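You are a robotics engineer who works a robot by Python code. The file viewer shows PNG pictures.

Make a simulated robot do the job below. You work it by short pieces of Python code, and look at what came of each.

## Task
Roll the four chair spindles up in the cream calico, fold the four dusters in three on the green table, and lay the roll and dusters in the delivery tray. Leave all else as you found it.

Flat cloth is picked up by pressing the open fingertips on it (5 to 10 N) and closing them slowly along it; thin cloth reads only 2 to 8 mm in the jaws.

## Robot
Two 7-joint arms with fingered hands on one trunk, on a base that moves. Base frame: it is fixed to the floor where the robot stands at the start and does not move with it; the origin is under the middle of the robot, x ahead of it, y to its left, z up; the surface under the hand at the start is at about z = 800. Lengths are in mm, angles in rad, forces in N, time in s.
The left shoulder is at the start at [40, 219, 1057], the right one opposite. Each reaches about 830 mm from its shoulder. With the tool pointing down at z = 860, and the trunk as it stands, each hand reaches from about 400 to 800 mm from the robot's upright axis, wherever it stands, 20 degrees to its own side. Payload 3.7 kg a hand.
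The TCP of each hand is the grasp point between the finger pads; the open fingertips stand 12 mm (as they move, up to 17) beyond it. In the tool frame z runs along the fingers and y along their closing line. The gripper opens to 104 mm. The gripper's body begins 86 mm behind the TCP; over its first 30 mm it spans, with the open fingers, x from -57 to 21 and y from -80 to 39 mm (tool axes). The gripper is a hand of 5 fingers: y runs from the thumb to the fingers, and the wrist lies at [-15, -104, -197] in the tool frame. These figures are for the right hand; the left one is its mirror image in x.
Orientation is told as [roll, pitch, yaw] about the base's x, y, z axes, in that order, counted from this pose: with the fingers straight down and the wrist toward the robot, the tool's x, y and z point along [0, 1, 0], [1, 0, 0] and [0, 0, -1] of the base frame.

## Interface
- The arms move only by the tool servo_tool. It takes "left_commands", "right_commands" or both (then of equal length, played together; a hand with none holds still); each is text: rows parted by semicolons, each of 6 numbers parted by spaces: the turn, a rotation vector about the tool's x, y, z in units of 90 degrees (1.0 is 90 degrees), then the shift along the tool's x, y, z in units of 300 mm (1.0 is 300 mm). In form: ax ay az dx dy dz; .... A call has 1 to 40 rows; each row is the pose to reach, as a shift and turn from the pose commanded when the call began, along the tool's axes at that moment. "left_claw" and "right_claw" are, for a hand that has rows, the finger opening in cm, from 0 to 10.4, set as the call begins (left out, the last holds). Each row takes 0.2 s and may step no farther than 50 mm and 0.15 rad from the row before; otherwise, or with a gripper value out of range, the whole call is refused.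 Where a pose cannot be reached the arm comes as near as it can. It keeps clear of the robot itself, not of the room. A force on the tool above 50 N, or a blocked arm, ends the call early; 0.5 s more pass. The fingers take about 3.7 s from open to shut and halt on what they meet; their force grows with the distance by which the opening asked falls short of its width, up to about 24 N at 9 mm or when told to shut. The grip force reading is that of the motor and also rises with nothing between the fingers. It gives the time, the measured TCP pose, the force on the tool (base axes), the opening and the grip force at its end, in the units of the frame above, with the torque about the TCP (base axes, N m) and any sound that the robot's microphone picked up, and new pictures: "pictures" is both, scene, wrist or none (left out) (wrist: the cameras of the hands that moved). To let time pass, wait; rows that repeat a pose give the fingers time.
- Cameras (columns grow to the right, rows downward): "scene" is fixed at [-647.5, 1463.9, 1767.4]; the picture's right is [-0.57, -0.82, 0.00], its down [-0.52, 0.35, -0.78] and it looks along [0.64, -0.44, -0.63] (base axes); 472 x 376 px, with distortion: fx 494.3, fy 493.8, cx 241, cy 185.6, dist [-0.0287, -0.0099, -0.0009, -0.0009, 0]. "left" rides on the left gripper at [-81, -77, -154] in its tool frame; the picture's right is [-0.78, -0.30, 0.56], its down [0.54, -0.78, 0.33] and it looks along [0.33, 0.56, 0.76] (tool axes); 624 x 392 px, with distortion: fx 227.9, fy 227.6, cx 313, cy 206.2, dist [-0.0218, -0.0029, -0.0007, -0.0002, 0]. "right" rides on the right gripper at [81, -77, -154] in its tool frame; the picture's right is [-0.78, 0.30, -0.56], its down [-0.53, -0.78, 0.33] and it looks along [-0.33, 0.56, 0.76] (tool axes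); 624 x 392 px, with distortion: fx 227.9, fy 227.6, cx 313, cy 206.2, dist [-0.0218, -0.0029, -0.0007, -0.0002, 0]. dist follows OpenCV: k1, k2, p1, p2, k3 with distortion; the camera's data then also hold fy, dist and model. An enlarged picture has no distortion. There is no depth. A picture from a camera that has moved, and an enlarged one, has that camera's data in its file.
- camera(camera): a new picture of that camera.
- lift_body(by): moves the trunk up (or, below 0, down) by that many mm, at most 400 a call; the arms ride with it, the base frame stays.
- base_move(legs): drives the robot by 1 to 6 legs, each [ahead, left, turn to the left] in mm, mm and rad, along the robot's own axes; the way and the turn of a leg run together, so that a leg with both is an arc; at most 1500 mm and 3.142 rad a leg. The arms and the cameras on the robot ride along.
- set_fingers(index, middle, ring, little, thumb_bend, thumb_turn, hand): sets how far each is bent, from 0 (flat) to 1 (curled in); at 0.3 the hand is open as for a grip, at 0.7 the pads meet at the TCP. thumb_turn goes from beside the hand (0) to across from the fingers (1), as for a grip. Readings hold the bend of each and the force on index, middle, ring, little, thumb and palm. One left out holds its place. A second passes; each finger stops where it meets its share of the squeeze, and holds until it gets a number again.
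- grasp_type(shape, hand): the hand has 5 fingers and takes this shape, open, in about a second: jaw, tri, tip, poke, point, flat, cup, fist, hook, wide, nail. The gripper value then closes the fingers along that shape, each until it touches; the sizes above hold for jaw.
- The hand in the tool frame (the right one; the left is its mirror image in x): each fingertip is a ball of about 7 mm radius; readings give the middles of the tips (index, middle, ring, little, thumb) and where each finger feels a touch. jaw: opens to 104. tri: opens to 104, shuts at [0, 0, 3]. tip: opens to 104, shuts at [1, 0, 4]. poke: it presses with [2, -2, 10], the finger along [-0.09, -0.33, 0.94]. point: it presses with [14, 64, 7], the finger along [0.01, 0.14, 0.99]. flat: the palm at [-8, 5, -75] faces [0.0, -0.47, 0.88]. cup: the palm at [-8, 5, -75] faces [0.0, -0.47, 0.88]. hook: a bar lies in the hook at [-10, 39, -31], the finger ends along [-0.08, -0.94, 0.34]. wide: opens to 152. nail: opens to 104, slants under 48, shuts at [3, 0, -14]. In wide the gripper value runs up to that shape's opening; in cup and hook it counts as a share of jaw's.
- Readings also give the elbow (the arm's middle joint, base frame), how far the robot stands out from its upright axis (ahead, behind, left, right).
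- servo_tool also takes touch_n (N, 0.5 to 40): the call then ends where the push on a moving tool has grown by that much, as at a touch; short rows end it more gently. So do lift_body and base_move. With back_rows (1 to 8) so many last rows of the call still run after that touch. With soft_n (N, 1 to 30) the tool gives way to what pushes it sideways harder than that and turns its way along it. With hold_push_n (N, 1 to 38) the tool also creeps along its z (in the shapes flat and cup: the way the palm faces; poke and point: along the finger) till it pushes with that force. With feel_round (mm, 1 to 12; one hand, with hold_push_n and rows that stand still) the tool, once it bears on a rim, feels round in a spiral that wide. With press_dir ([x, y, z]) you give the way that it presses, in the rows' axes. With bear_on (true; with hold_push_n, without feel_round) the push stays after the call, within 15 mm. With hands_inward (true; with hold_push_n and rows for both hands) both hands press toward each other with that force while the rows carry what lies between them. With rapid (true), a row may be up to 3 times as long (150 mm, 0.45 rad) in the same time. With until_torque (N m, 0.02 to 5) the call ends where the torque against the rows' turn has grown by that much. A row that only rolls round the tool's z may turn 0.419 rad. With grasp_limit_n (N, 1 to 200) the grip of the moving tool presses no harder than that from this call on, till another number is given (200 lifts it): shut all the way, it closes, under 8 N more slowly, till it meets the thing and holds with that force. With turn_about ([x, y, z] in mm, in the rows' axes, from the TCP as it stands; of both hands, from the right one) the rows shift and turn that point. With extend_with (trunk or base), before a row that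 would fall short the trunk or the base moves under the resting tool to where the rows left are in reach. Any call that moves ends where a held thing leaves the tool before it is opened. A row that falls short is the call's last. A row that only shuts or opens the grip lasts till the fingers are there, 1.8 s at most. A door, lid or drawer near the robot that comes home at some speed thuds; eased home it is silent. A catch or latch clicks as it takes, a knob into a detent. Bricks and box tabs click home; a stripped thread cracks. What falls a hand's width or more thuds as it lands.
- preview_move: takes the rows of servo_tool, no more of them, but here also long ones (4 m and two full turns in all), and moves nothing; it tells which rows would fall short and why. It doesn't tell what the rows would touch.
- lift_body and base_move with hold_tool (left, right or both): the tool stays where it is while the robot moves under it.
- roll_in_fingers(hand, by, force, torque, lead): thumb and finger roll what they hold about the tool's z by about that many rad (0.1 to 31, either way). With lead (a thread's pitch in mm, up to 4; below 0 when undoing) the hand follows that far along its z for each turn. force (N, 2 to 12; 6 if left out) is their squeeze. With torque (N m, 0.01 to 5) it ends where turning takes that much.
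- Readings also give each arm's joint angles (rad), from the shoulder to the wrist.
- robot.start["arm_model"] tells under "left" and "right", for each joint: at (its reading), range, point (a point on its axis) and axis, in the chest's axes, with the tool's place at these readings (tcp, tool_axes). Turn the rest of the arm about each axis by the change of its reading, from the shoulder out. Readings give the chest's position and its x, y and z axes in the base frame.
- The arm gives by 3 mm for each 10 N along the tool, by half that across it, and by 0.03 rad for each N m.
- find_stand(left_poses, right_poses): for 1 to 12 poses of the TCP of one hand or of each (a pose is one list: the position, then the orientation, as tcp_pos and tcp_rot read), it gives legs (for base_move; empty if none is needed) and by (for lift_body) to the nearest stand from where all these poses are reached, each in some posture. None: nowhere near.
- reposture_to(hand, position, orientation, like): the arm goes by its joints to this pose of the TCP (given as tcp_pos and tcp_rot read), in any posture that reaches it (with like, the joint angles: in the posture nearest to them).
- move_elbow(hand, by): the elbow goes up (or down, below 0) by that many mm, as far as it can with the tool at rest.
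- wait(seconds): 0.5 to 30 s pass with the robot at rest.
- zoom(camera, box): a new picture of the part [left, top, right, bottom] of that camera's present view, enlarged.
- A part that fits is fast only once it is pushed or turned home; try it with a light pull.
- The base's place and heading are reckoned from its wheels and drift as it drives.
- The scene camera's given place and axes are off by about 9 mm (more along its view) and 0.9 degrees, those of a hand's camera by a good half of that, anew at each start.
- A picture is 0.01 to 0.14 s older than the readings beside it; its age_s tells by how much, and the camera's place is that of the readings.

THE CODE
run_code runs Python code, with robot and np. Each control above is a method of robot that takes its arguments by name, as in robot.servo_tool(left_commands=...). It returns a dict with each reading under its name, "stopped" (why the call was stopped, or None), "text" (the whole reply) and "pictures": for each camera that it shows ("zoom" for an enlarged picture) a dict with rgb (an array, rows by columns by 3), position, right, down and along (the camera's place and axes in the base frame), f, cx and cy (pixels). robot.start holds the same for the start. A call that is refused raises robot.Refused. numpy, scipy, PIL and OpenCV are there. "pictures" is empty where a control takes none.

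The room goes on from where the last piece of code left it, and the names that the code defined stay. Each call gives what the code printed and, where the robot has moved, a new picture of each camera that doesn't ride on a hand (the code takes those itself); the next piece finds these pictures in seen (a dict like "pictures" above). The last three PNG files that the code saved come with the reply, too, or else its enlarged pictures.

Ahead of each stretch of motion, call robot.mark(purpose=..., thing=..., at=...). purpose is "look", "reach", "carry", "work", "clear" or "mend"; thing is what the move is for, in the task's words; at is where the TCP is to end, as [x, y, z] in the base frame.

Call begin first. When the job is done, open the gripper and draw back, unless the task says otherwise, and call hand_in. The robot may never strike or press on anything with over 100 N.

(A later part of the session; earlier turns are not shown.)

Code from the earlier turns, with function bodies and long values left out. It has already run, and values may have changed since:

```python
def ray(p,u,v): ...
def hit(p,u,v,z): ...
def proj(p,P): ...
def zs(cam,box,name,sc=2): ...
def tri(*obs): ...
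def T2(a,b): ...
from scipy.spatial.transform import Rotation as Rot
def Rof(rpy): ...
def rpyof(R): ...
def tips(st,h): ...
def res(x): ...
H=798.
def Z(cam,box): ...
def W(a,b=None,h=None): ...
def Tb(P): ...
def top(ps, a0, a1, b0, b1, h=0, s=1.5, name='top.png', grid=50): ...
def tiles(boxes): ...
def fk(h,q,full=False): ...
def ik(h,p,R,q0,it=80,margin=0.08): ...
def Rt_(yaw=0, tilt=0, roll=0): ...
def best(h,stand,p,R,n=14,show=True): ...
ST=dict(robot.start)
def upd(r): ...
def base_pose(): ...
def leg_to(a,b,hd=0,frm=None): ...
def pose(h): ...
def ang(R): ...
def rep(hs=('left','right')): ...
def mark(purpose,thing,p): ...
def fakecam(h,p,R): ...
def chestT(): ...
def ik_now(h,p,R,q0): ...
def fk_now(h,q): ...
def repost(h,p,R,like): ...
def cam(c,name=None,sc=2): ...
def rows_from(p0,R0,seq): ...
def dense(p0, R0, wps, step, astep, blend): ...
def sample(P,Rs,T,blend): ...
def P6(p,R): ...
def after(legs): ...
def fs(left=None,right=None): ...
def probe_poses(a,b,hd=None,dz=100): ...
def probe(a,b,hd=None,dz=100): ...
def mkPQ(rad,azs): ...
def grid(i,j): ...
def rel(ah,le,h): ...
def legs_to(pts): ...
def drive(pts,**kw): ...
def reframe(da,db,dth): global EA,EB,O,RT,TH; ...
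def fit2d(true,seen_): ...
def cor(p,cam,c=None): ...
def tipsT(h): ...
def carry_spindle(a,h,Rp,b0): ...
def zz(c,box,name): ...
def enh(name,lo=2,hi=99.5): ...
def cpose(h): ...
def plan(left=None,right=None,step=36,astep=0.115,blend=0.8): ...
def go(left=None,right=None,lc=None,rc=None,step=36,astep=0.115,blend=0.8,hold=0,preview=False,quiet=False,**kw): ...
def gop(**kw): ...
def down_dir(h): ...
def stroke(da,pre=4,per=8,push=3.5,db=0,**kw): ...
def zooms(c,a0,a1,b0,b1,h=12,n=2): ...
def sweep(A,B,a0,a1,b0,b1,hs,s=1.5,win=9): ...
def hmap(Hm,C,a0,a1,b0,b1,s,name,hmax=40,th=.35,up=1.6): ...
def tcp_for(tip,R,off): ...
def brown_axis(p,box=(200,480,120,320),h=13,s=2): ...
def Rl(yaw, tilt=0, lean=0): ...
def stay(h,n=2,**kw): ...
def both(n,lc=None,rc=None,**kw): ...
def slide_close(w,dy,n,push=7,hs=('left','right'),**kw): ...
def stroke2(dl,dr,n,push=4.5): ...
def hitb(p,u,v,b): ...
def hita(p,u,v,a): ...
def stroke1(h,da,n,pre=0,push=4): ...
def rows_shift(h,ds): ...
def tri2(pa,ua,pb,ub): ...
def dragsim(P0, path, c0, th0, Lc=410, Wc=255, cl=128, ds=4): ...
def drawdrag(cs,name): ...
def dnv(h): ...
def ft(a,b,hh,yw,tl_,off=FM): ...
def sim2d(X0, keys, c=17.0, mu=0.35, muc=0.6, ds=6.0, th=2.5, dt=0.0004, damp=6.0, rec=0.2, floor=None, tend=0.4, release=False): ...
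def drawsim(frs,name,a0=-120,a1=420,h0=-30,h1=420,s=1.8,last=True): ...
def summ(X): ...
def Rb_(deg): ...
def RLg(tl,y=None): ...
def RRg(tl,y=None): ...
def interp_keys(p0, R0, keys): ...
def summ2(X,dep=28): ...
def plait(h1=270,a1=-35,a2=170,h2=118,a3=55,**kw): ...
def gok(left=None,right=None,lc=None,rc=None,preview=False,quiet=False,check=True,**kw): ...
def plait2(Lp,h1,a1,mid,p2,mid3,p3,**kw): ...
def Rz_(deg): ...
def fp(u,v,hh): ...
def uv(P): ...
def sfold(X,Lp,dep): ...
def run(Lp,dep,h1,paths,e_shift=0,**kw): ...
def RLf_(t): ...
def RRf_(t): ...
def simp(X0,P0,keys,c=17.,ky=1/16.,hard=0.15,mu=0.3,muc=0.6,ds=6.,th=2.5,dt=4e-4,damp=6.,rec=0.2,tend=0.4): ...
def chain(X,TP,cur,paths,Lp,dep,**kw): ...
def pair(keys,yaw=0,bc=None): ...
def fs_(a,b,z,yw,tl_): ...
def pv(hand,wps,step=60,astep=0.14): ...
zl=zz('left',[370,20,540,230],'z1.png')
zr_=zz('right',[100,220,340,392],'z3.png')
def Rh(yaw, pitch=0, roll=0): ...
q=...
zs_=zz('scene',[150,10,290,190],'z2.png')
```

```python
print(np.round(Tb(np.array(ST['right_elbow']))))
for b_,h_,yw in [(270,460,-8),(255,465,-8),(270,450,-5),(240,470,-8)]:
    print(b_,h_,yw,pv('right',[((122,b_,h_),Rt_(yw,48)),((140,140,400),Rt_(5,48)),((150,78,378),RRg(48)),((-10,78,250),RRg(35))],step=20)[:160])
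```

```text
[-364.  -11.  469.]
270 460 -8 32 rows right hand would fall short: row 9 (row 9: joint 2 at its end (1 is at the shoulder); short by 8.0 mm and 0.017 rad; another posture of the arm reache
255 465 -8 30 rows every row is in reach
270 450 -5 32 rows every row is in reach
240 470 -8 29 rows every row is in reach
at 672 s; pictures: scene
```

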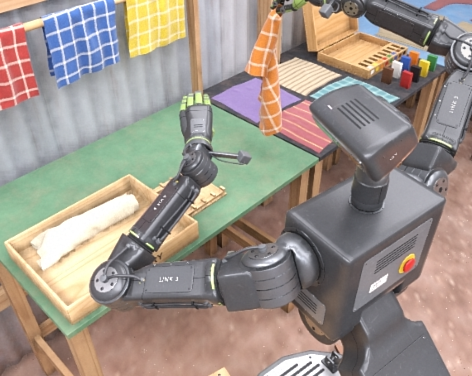

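```python
r=gop(right=[((122,262,455),Rt_(-7,48),14)],left=[((58,372,264),Rh(-30))],lc=44,hold=4)
print(np.round(tipsT('left'),1))
pl=cam('left','l.png'); pr=cam('right','r.png')
zs_=zz('scene',[150,10,290,190],'z2.png')
```

```text
17 rows; every row is in reach
t 676.6 stopped None base [-424.3  439.6   -8.7] chest 1052.0
  left [ 57.7 371.7 263.8] [ 60.    0.2 -90. ] F [ 0.8 -0.5  3.5] w 43.7 gf 0.0 ff [0.0, 0.1, 0.1, 0.1, 0.1, 0.0] q [ 0.78 -0.05 -0.97  2.13 -0.86 -1.82  2.27]
  right [122.2 261.5 454.1] [-6.6 47.9 -0.2] F [-0.5 -0.6  1.3] w 0.0 gf 12.1 ff [0.0, 0.1, 0.0, 0.1, 0.1, 0.0] q [-0.77  2.56  1.4   1.77  0.87 -1.17  1.36]
[[ 75.  394.2 270.2]
 [ 75.7 394.9 253.2]
 [ 72.6 396.9 235.6]
 [ 63.  405.2 221.3]
 [ 44.9 343.8 263.5]]
at 678 s; pictures: scene, l.png, r.png, z2.png
```

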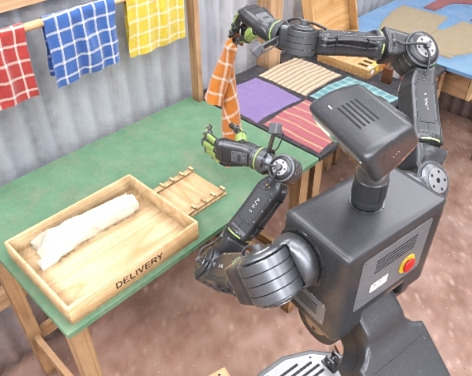

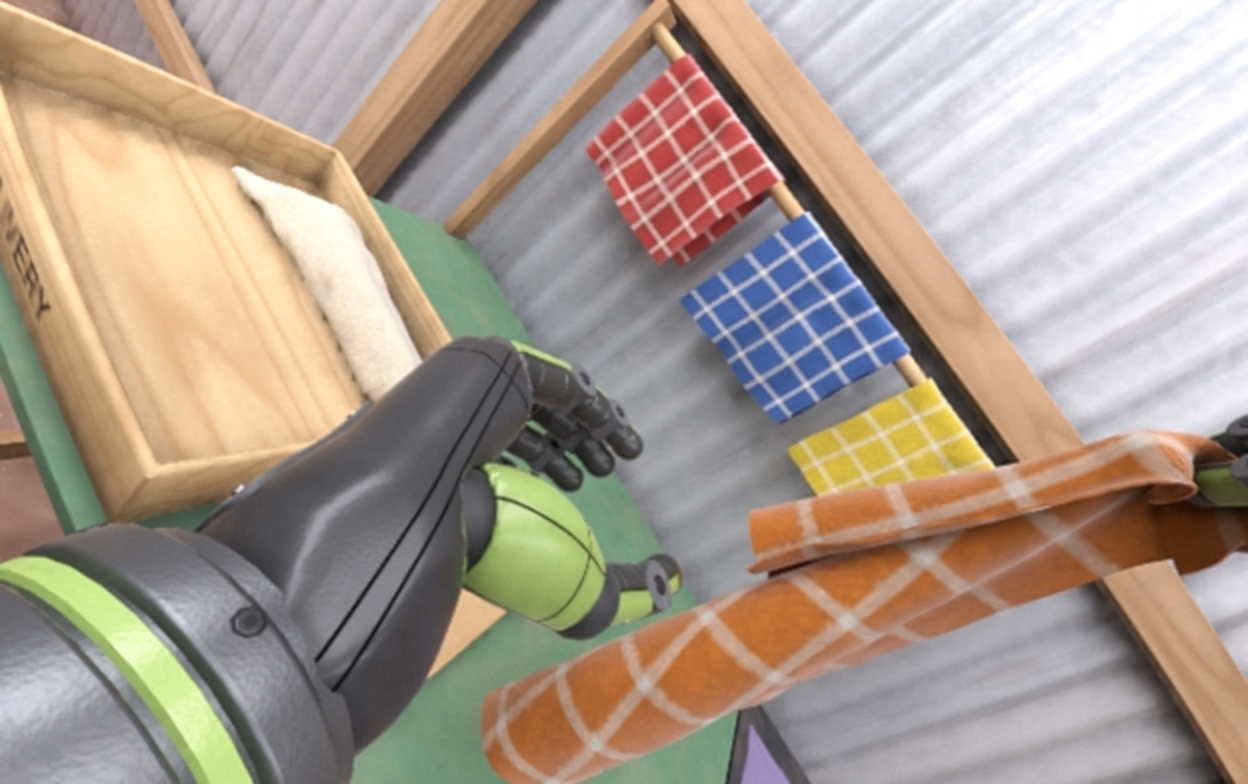

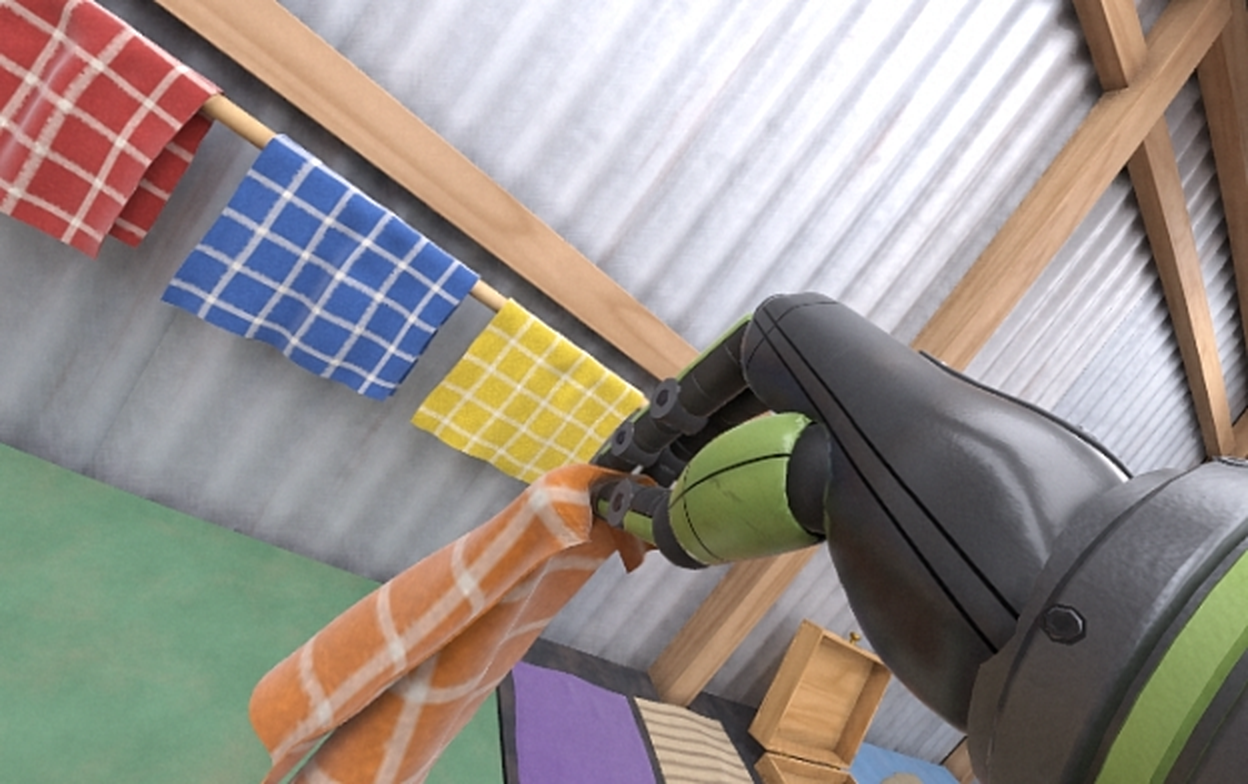

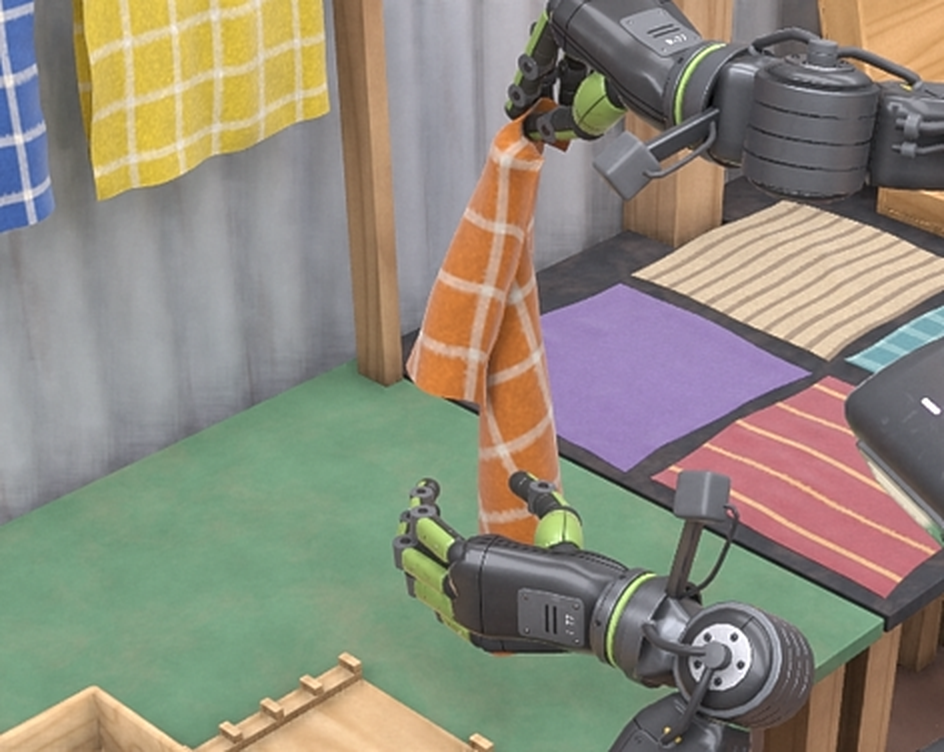

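```python
pl=cam('left','pl.png'); pr=cam('right','pr.png'); ps=cam('scene','ps.png')
rep()
print(tipsT('left').round(0)); print(tipsT('right').round(0))
```

```text
t 676.6 stopped None base [-424.3  439.6   -8.7] chest 1052.0
  left [ 57.7 371.7 263.8] [ 60.    0.2 -90. ] F [ 0.8 -0.5  3.5] w 43.7 gf 0.0 ff [0.0, 0.1, 0.1, 0.1, 0.1, 0.0] q [ 0.78 -0.05 -0.97  2.13 -0.86 -1.82  2.27]
  right [122.2 261.5 454.1] [-6.6 47.9 -0.2] F [-0.5 -0.6  1.3] w 0.0 gf 12.1 ff [0.0, 0.1, 0.0, 0.1, 0.1, 0.0] q [-0.77  2.56  1.4   1.77  0.87 -1.17  1.36]
[[ 75. 394. 270.]
 [ 76. 395. 253.]
 [ 73. 397. 236.]
 [ 63. 405. 221.]
 [ 45. 344. 263.]]
[[129. 269. 453.]
 [125. 250. 453.]
 [118. 234. 453.]
 [108. 220. 463.]
 [119. 264. 445.]]
at 678 s; pictures: pl.png, pr.png, ps.png
```

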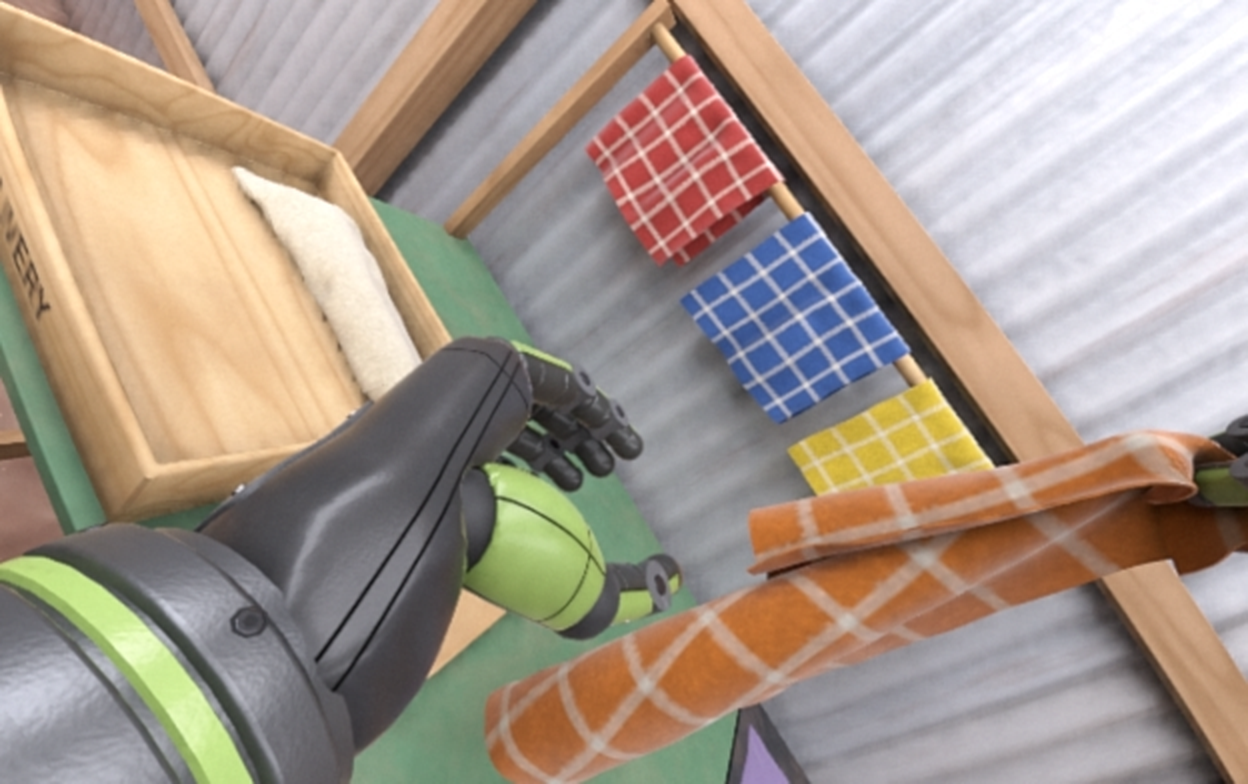

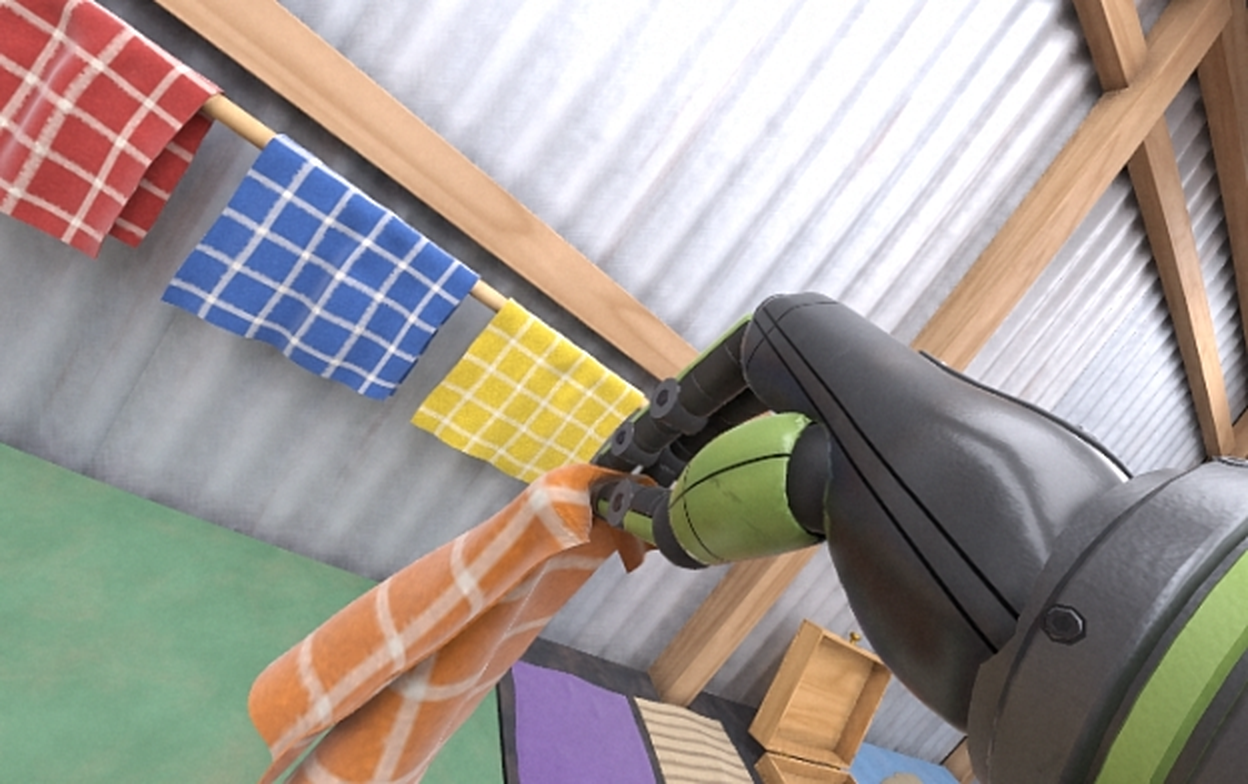

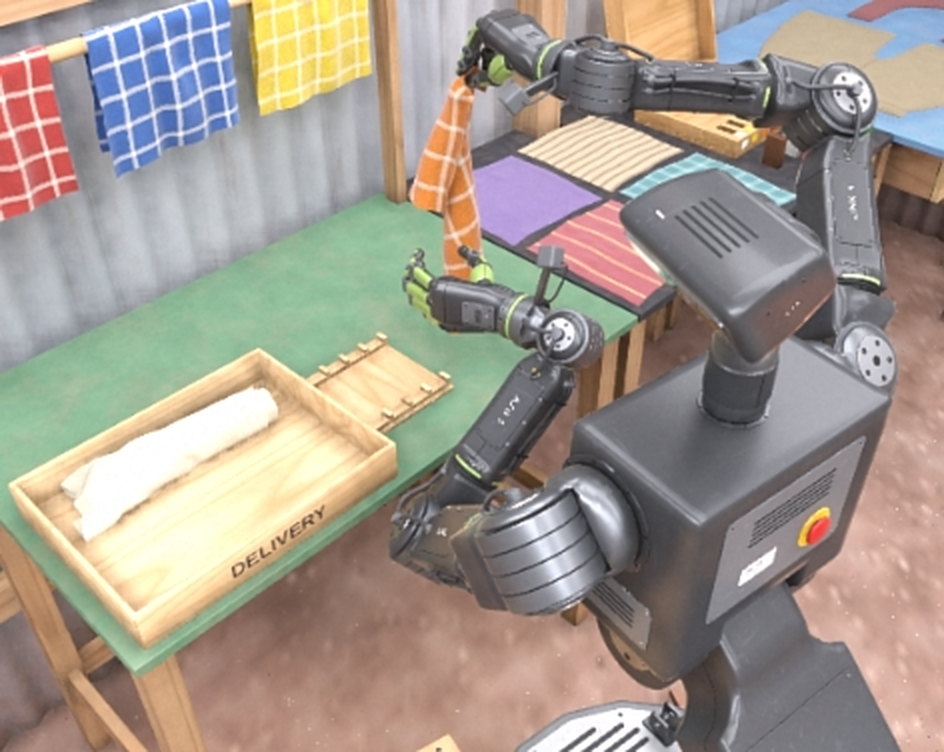

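```python
zl=zz('left',[340,215,480,320],'zl.png'); zr=zz('right',[100,290,250,392],'zr.png'); zs=zz('scene',[185,70,265,135],'zs.png')
print(zl['rgb'].shape,zr['rgb'].shape,zs['rgb'].shape)
```

```text
(388, 624, 3) (388, 624, 3) (376, 472, 3)
at 678 s; pictures: zl.png, zr.png, zs.png
```

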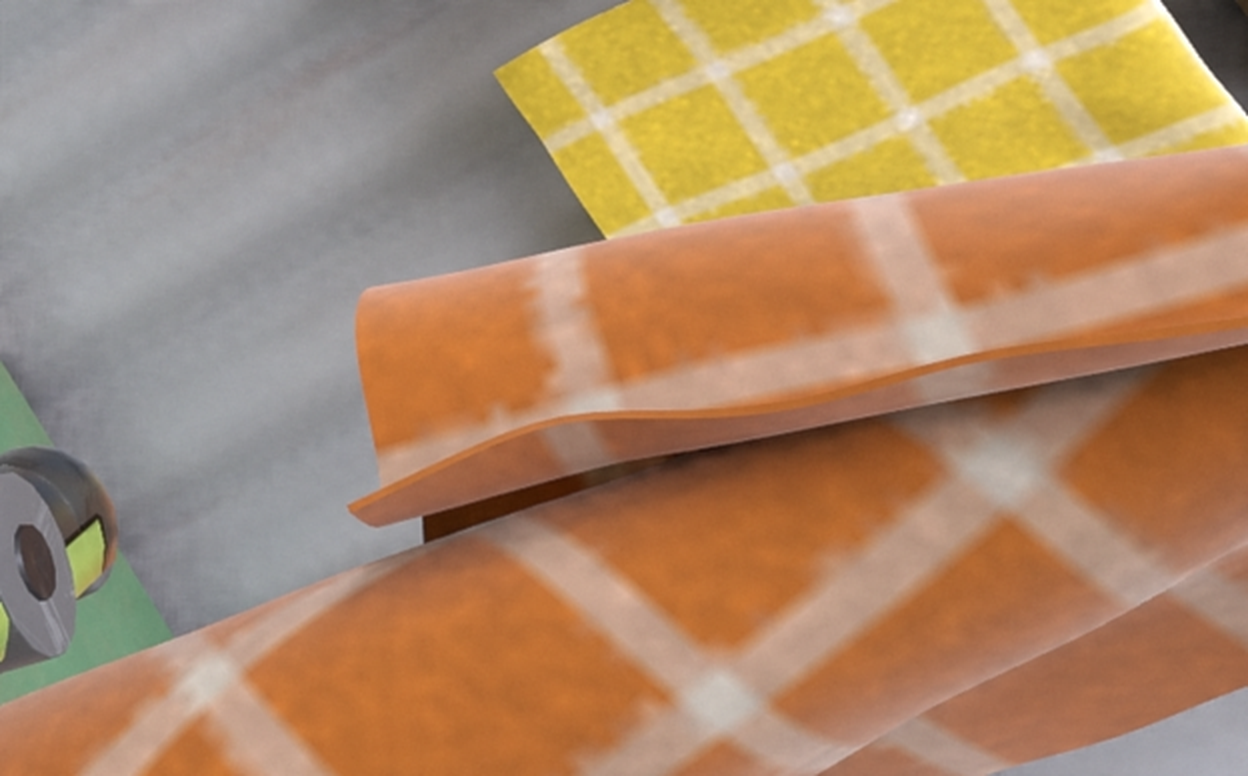

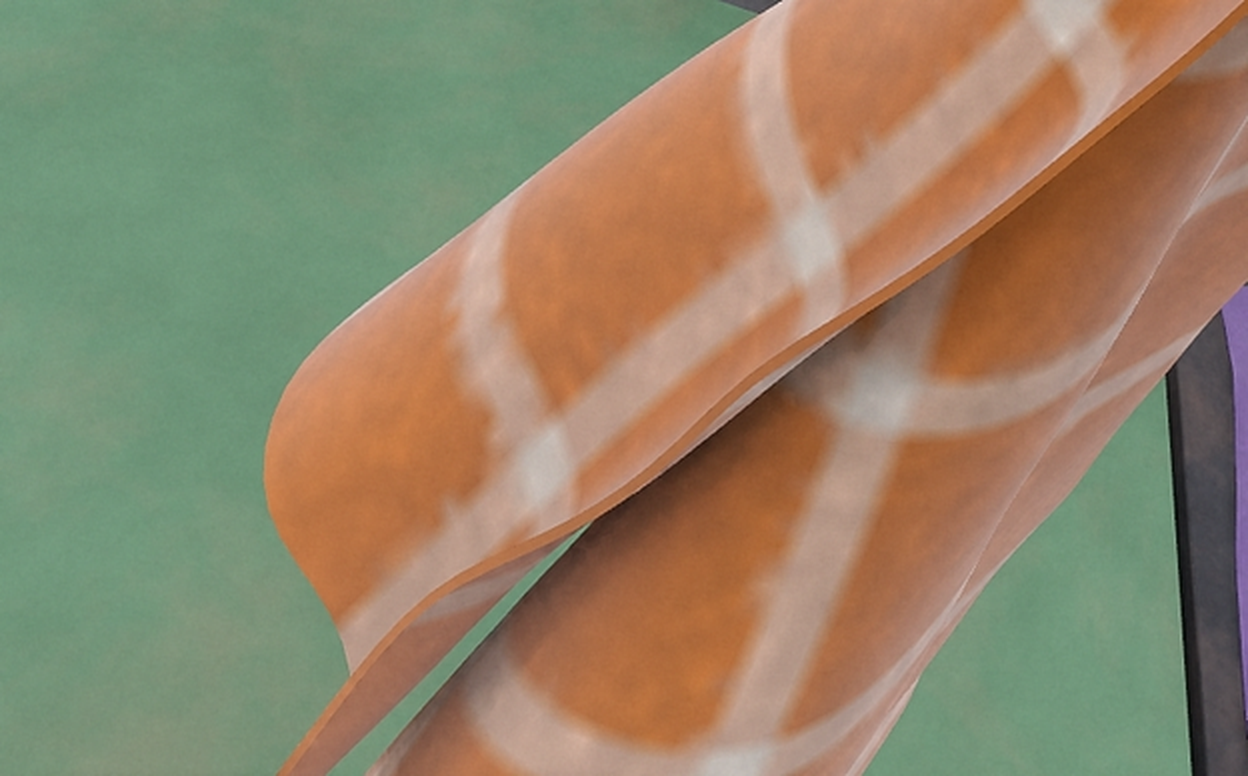

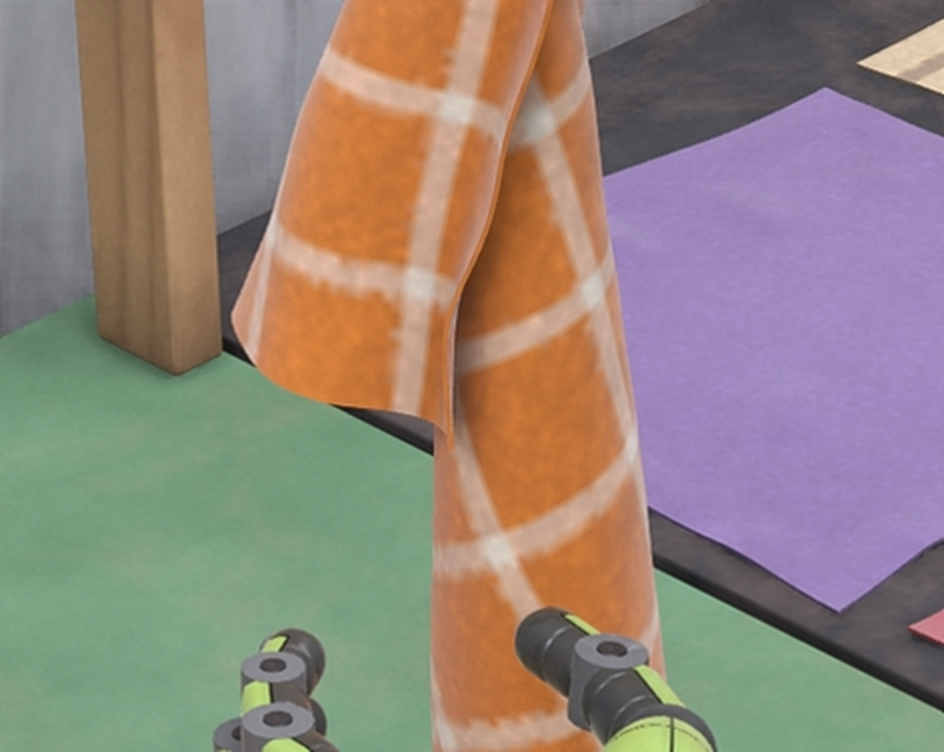

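```python
pts={'x5':((590,405),(543,465),(418,288)),'x4':((935,340),(812,245),(455,110)),'e1':((382,465),(348,645),(405,412)),
'B':((349,508),None,(450,447)),'body1':((995,470),(875,400),(537,120)),'body2':((720,700),(740,770),(595,295)),'body3':((207,680),None,(495,550)),
'hem5':((580,415),(570,527),(457,298))}
for k,(a,b,c) in pts.items():
    print(k, 'LR',tri2(zl,a,zr,b) if b else None,' LS',tri2(zl,a,zs,c))
print(tri2(zl,(349,508),pr,(262,783)))
for u in [(250,350),(233,318),(270,235),(300,393)]:
    print(u,[hitb(zs,u[0]/2,u[1]/2,b).round(0) for b in (290,310,330)])
print(Tb(zl['position']),Tb(zr['position']))
print([hita(zl,360/2,300/2,a).round(0) for a in (160,180,200)])
print([hita(zl,425/2,530/2,a).round(0) for a in (160,180,200)])
print([hita(zr,265/2,470/2,a).round(0) for a in (160,180,200)])
```

```text
x5 LR (array([128., 306., 306.]), 6.4)  LS (array([144., 300., 301.]), 5.9)
x4 LR (array([124., 296., 348.]), 7.9)  LS (array([139., 290., 345.]), 7.4)
e1 LR (array([128., 312., 276.]), 6.9)  LS (array([145., 305., 269.]), 4.9)
B LR None  LS (array([129., 306., 266.]), 4.1)
body1 LR (array([110., 285., 344.]), 7.9)  LS (array([125., 277., 343.]), 6.3)
body2 LR (array([102., 277., 303.]), 6.0)  LS (array([114., 270., 299.]), 6.3)
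body3 LR None  LS (array([128., 293., 232.]), 3.6)
hem5 LR (array([124., 304., 305.]), 0.4)  LS (array([129., 303., 303.]), 1.9)
(array([120., 311., 271.]), 6.3)
(250, 350) [array([218., 290., 249.]), array([196., 310., 266.]), array([173., 330., 283.])]
(233, 318) [array([224., 290., 256.]), array([201., 310., 272.]), array([179., 330., 289.])]
(270, 235) [array([209., 290., 284.]), array([186., 310., 300.]), array([164., 330., 317.])]
(300, 393) [array([200., 290., 244.]), array([178., 310., 261.]), array([156., 330., 278.])]
[-112.77312309  381.59229757  346.68309883] [-30.79519618 357.87763794 494.18021742]
[array([160., 324., 279.]), array([180., 320., 274.]), array([200., 315., 270.])]
[array([160., 287., 267.]), array([180., 280., 261.]), array([200., 273., 255.])]
[array([160., 330., 261.]), array([180., 327., 237.]), array([200., 324., 212.])]
at 678 s; pictures: none, as the robot has not moved
```

```python
tp=tipsT('left')
print(proj(zs,W(tp))*2); print(proj(zl,W(tp))*2)
print(hitb(zs,546/2,641/2,344).round(1), hitb(zs,294/2,660/2,394).round(1))
print(pv('left',[((110,338,252),Rh(-30)),((170,326,250),Rh(-30)),((168,322,300),Rh(-30))]))
```

```text
[[343.78861532 653.91018325]
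 [342.05288802 717.86173094]
 [348.07610065 791.83729114]
 [353.40466631 875.29931554]
 [597.63321325 641.22587216]]
[[ -95.96915479   55.04155753]
 [-198.58553192  120.43992681]
 [-317.60368046  182.62485203]
 [-468.0676085   201.92441527]
 [  20.7409351   542.23646273]]
[ 61.2 344.  256.5] [ 91.9 394.  261.1]
5 rows every row is in reach
at 678 s; pictures: scene
```

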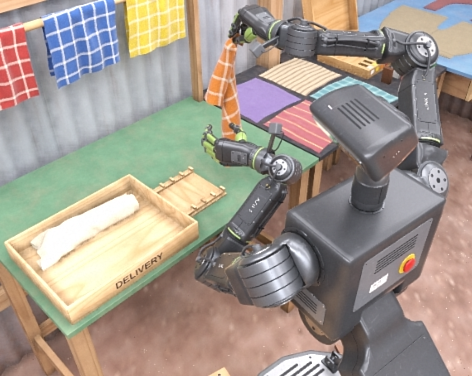

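```python
for k,(a,b,c) in pts.items():
    print(k,' LS',tri2(zl,(a[0]-25,a[1]+20),zs,(c[0]+51,c[1])), tri2(zl,a,zs,(c[0]+51,c[1])))
for u in [(250,350),(233,318),(300,393),(405,412),(450,447)]:
    print(u,[hitb(zs,(u[0]+51)/2,u[1]/2,b).round(0) for b in (300,310,320)])
```

```text
x5  LS (array([129., 301., 302.]), 3.2) (array([125., 304., 307.]), 0.5)
x4  LS (array([128., 288., 345.]), 2.8) (array([124., 292., 348.]), 1.0)
e1  LS (array([128., 307., 273.]), 3.1) (array([124., 310., 277.]), 0.2)
B  LS (array([111., 309., 271.]), 3.4) (array([107., 312., 275.]), 0.2)
body1  LS (array([115., 276., 342.]), 4.1) (array([111., 280., 345.]), 2.6)
body2  LS (array([100., 272., 300.]), 3.6) (array([ 95., 276., 305.]), 1.7)
body3  LS (array([106., 299., 241.]), 2.7) (array([102., 302., 245.]), 0.9)
hem5  LS (array([115., 303., 305.]), 7.0) (array([111., 306., 309.]), 4.4)
(250, 350) [array([188., 300., 265.]), array([177., 310., 273.]), array([166., 320., 281.])]
(233, 318) [array([194., 300., 271.]), array([183., 310., 279.]), array([172., 320., 288.])]
(300, 393) [array([171., 300., 259.]), array([160., 310., 268.]), array([149., 320., 276.])]
(405, 412) [array([134., 300., 269.]), array([124., 310., 277.]), array([114., 320., 285.])]
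(450, 447) [array([119., 300., 265.]), array([109., 310., 274.]), array([ 99., 320., 282.])]
at 678 s; pictures: none, as the robot has not moved
```

```python
p0,R0=pose('left'); th=R0.T@(tipsT('left')[4]-p0); print(th)
Rg=Rh(-35,28); print(Rg[:,2],Rg[:,1])
def tt(p,R=Rg): return np.array(p,float)-R@th
mark('mend','orange duster',tt((152,300,303)))
r=gok(left=[(3,tt((105,325,250),Rh(-33,17)),Rh(-33,17)),(3,tt((148,302,256)),Rg)])
zl=zz('left',[270,190,480,330],'zl.png'); zr=zz('right',[60,280,250,392],'zr.png'); zs=zz('scene',[185,70,265,135],'zs.png')
```

```text
[  0.2 -30.6   2.9]
[ 0.72326833 -0.50643793  0.46947156] [0.57357644 0.81915204 0.        ]
6 rows ['every row is in reach']
t 679.8 stopped None base [-424.3  439.6   -8.7] chest 1051.7
  left [163.3 328.4 254.7] [ 5.480e+01 -1.000e-01 -1.179e+02] F [1.  0.  3.9] w 43.7 gf 0.1 ff [0.0, 0.1, 0.1, 0.0, 0.0, 0.1] q [ 0.6  -0.2  -0.68  1.57 -1.39 -0.95  3.01]
at 681 s; pictures: scene, zl.png, zr.png, zs.png
```

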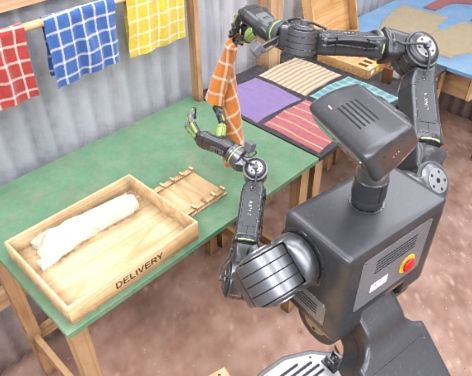

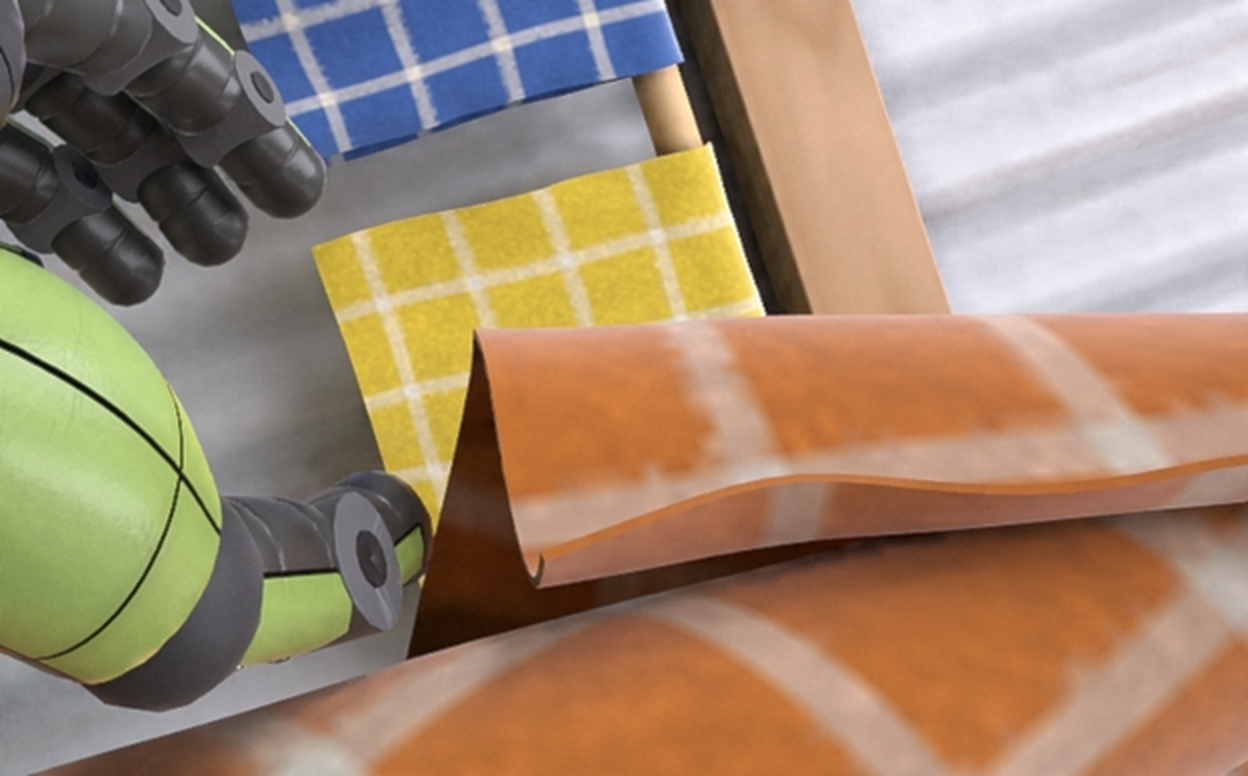

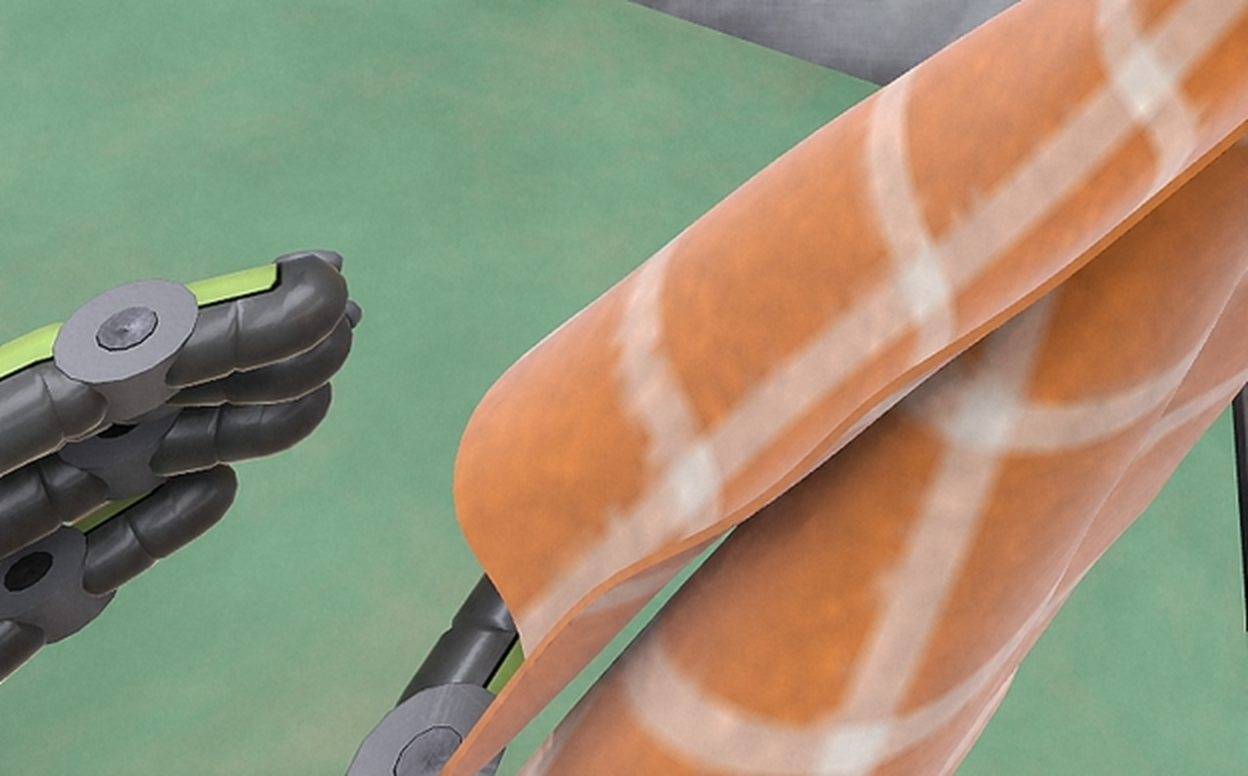

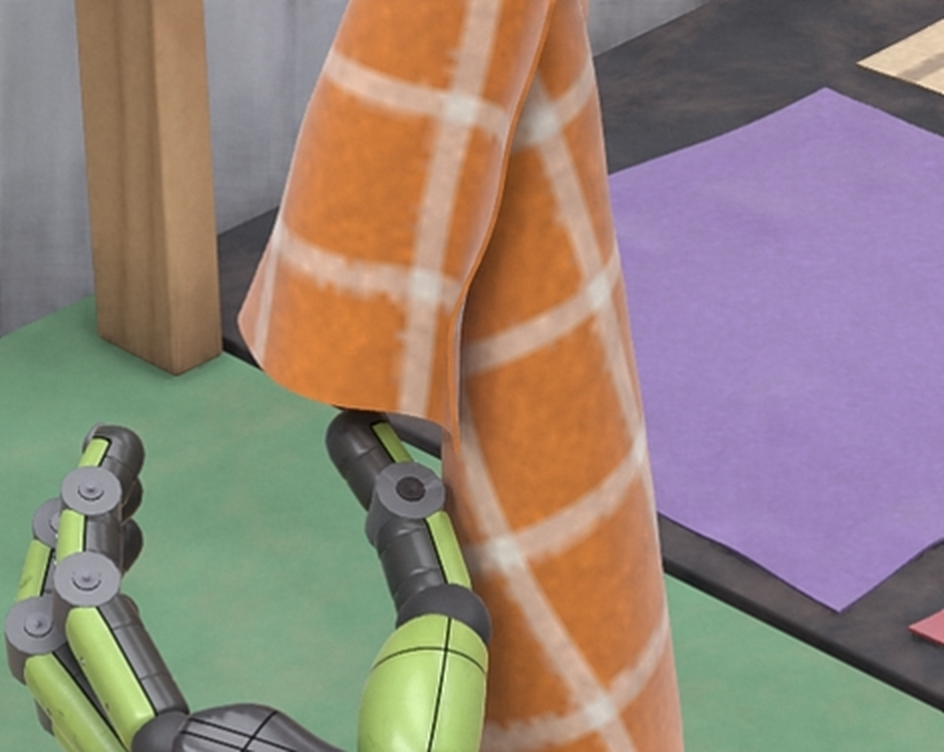

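```python
r=gok(left=[(1,tt((149,299,270)),Rg),(2,tt((153,297,304)),Rg)])
zl=zz('left',[270,190,480,330],'zl.png'); zr=zz('right',[60,280,250,392],'zr.png'); zs=zz('scene',[185,70,265,135],'zs.png')
```

```text
3 rows ['every row is in reach']
t 681.9 stopped None base [-424.3  439.6   -8.7] chest 1052.2
  left [169.  324.1 302.3] [  55.    -0.2 -117.9] F [ 1.5 -0.4  3.9] w 43.7 gf 0.1 ff [0.0, 0.0, 0.0, 0.0, 0.1, 0.0] q [ 0.78 -0.14 -0.78  1.57 -1.18 -1.11  2.94]
at 684 s; pictures: scene, zl.png, zr.png, zs.png
```

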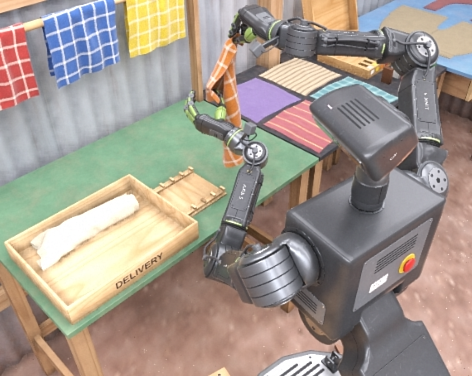

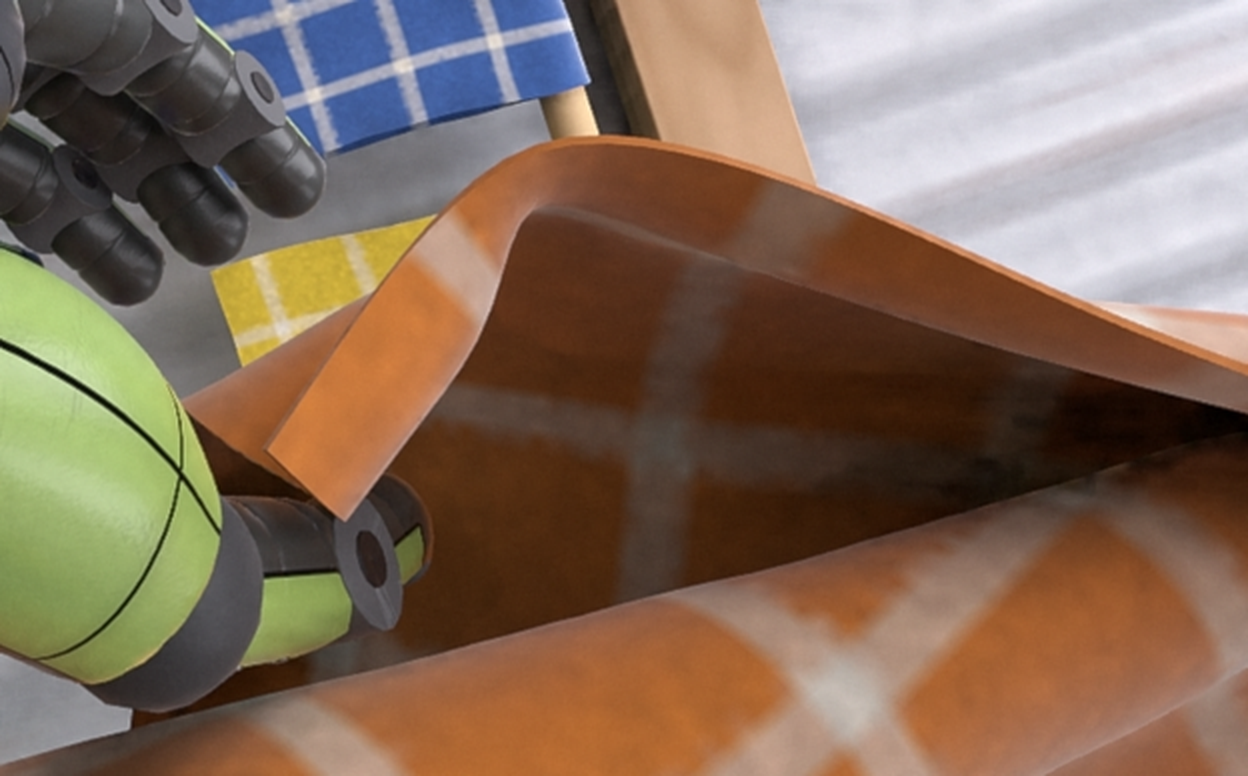

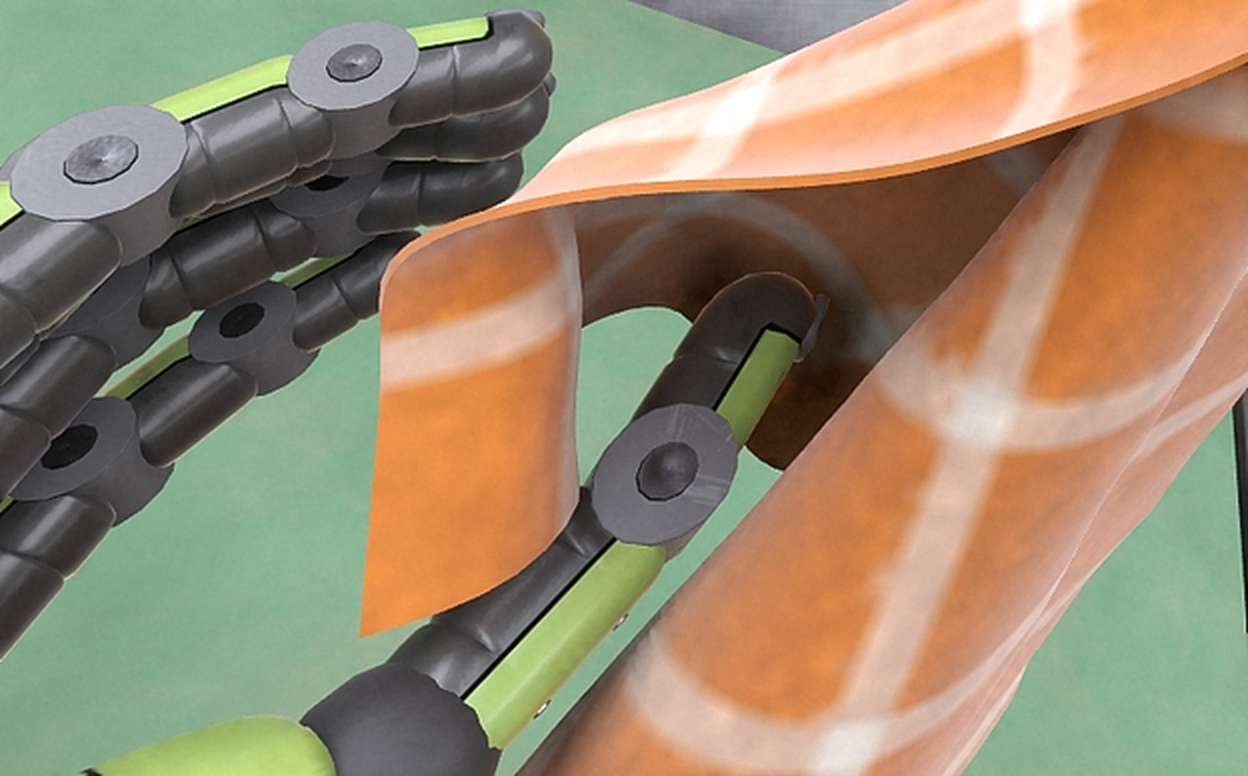

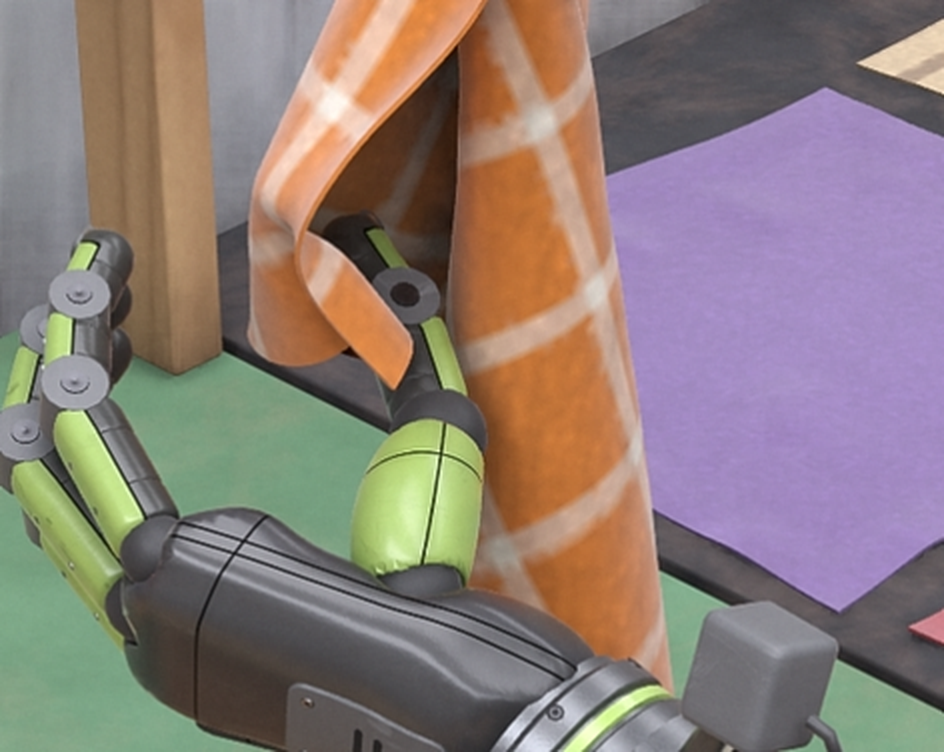

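```python
def S(u): return (u[0]+51,u[1])
print('B',tri2(zl,(267,450),zr,(360,637)),tri2(zl,(267,450),zs,S((398,388))))
print('s5hem',tri2(zl,(432,232),zr,(382,368)),tri2(zl,(432,232),zs,S((303,275))))
print('s5 15',tri2(zl,(492,300),zr,(565,310)),tri2(zl,(492,300),zs,S((335,262))))
print('x4',tri2(zr,(728,120),zs,S((332,105))))
print('s4hem',tri2(zl,(815,188),zr,(690,182)),tri2(zl,(815,188),zs,S((365,135))))
print('s4x2',tri2(zl,(665,440),zs,S((430,130))))
print('thumb',tri2(zl,(385,518),zr,(762,322)),tri2(zl,(385,518),zs,S((350,238))),tipsT('left').round(0))
for u in [(265,248),(250,330),(290,365),(345,350)]:
    print(u,[hitb(zs,(u[0]+51)/2,u[1]/2,b).round(0) for b in (315,325,335)])
for u in [(660,310),(590,322),(700,200),(600,280)]:
    print(u,[Tb(hit(zr,u[0]/2,u[1]/2,H+h)).round(0) for h in (275,290,305)])
```

```text
B (array([109., 331., 298.]), 9.4) (array([108., 327., 297.]), 1.3)
s5hem (array([120., 344., 323.]), 9.1) (array([127., 339., 323.]), 0.3)
s5 15 (array([128., 332., 328.]), 6.4) (array([123., 331., 326.]), 2.4)
x4 (array([120., 333., 366.]), 0.2)
s4hem (array([114., 333., 363.]), 2.7) (array([112., 332., 362.]), 0.1)
s4x2 (array([126., 302., 344.]), 8.8)
thumb (array([152., 304., 308.]), 7.2) (array([152., 300., 308.]), 0.9) [[185. 347. 309.]
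 [193. 343. 295.]
 [197. 340. 277.]
 [195. 344. 259.]
 [154. 297. 304.]]
(265, 248) [array([165., 315., 307.]), array([154., 325., 315.]), array([143., 335., 323.])]
(250, 330) [array([171., 315., 283.]), array([160., 325., 291.]), array([149., 335., 299.])]
(290, 365) [array([158., 315., 278.]), array([147., 325., 287.]), array([136., 335., 295.])]
(345, 350) [array([139., 315., 290.]), array([128., 325., 298.]), array([117., 335., 306.])]
(660, 310) [array([183., 315., 275.]), array([168., 317., 290.]), array([154., 320., 305.])]
(590, 322) [array([178., 324., 275.]), array([163., 326., 290.]), array([149., 328., 305.])]
(700, 200) [array([207., 315., 275.]), array([191., 318., 290.]), array([175., 321., 305.])]
(600, 280) [array([186., 325., 275.]), array([171., 327., 290.]), array([156., 329., 305.])]
at 684 s; pictures: none, as the robot has not moved
```

```python
r=gok(left=[(2,(157,326,313),Rg),(5,(157,326,313),Rg)],lc=0,grasp_limit_n=12)
zl=zz('left',[270,190,480,330],'zl.png'); zr=zz('right',[60,270,250,392],'zr.png'); zs=zz('scene',[185,70,265,135],'zs.png')
```

```text
7 rows ['every row is in reach']
t 685.4 stopped None base [-424.2  439.6   -8.7] chest 1052.4
  left [157.5 326.1 312.6] [  55.2   -0.2 -117.9] F [ 1.  -0.4  3.9] w 0.0 gf 0.1 ff [0.1, 0.0, 0.1, 0.1, 0.1, 0.0] q [ 0.82 -0.11 -0.83  1.63 -1.13 -1.18  2.91]
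at 687 s; pictures: scene, zl.png, zr.png, zs.png
```

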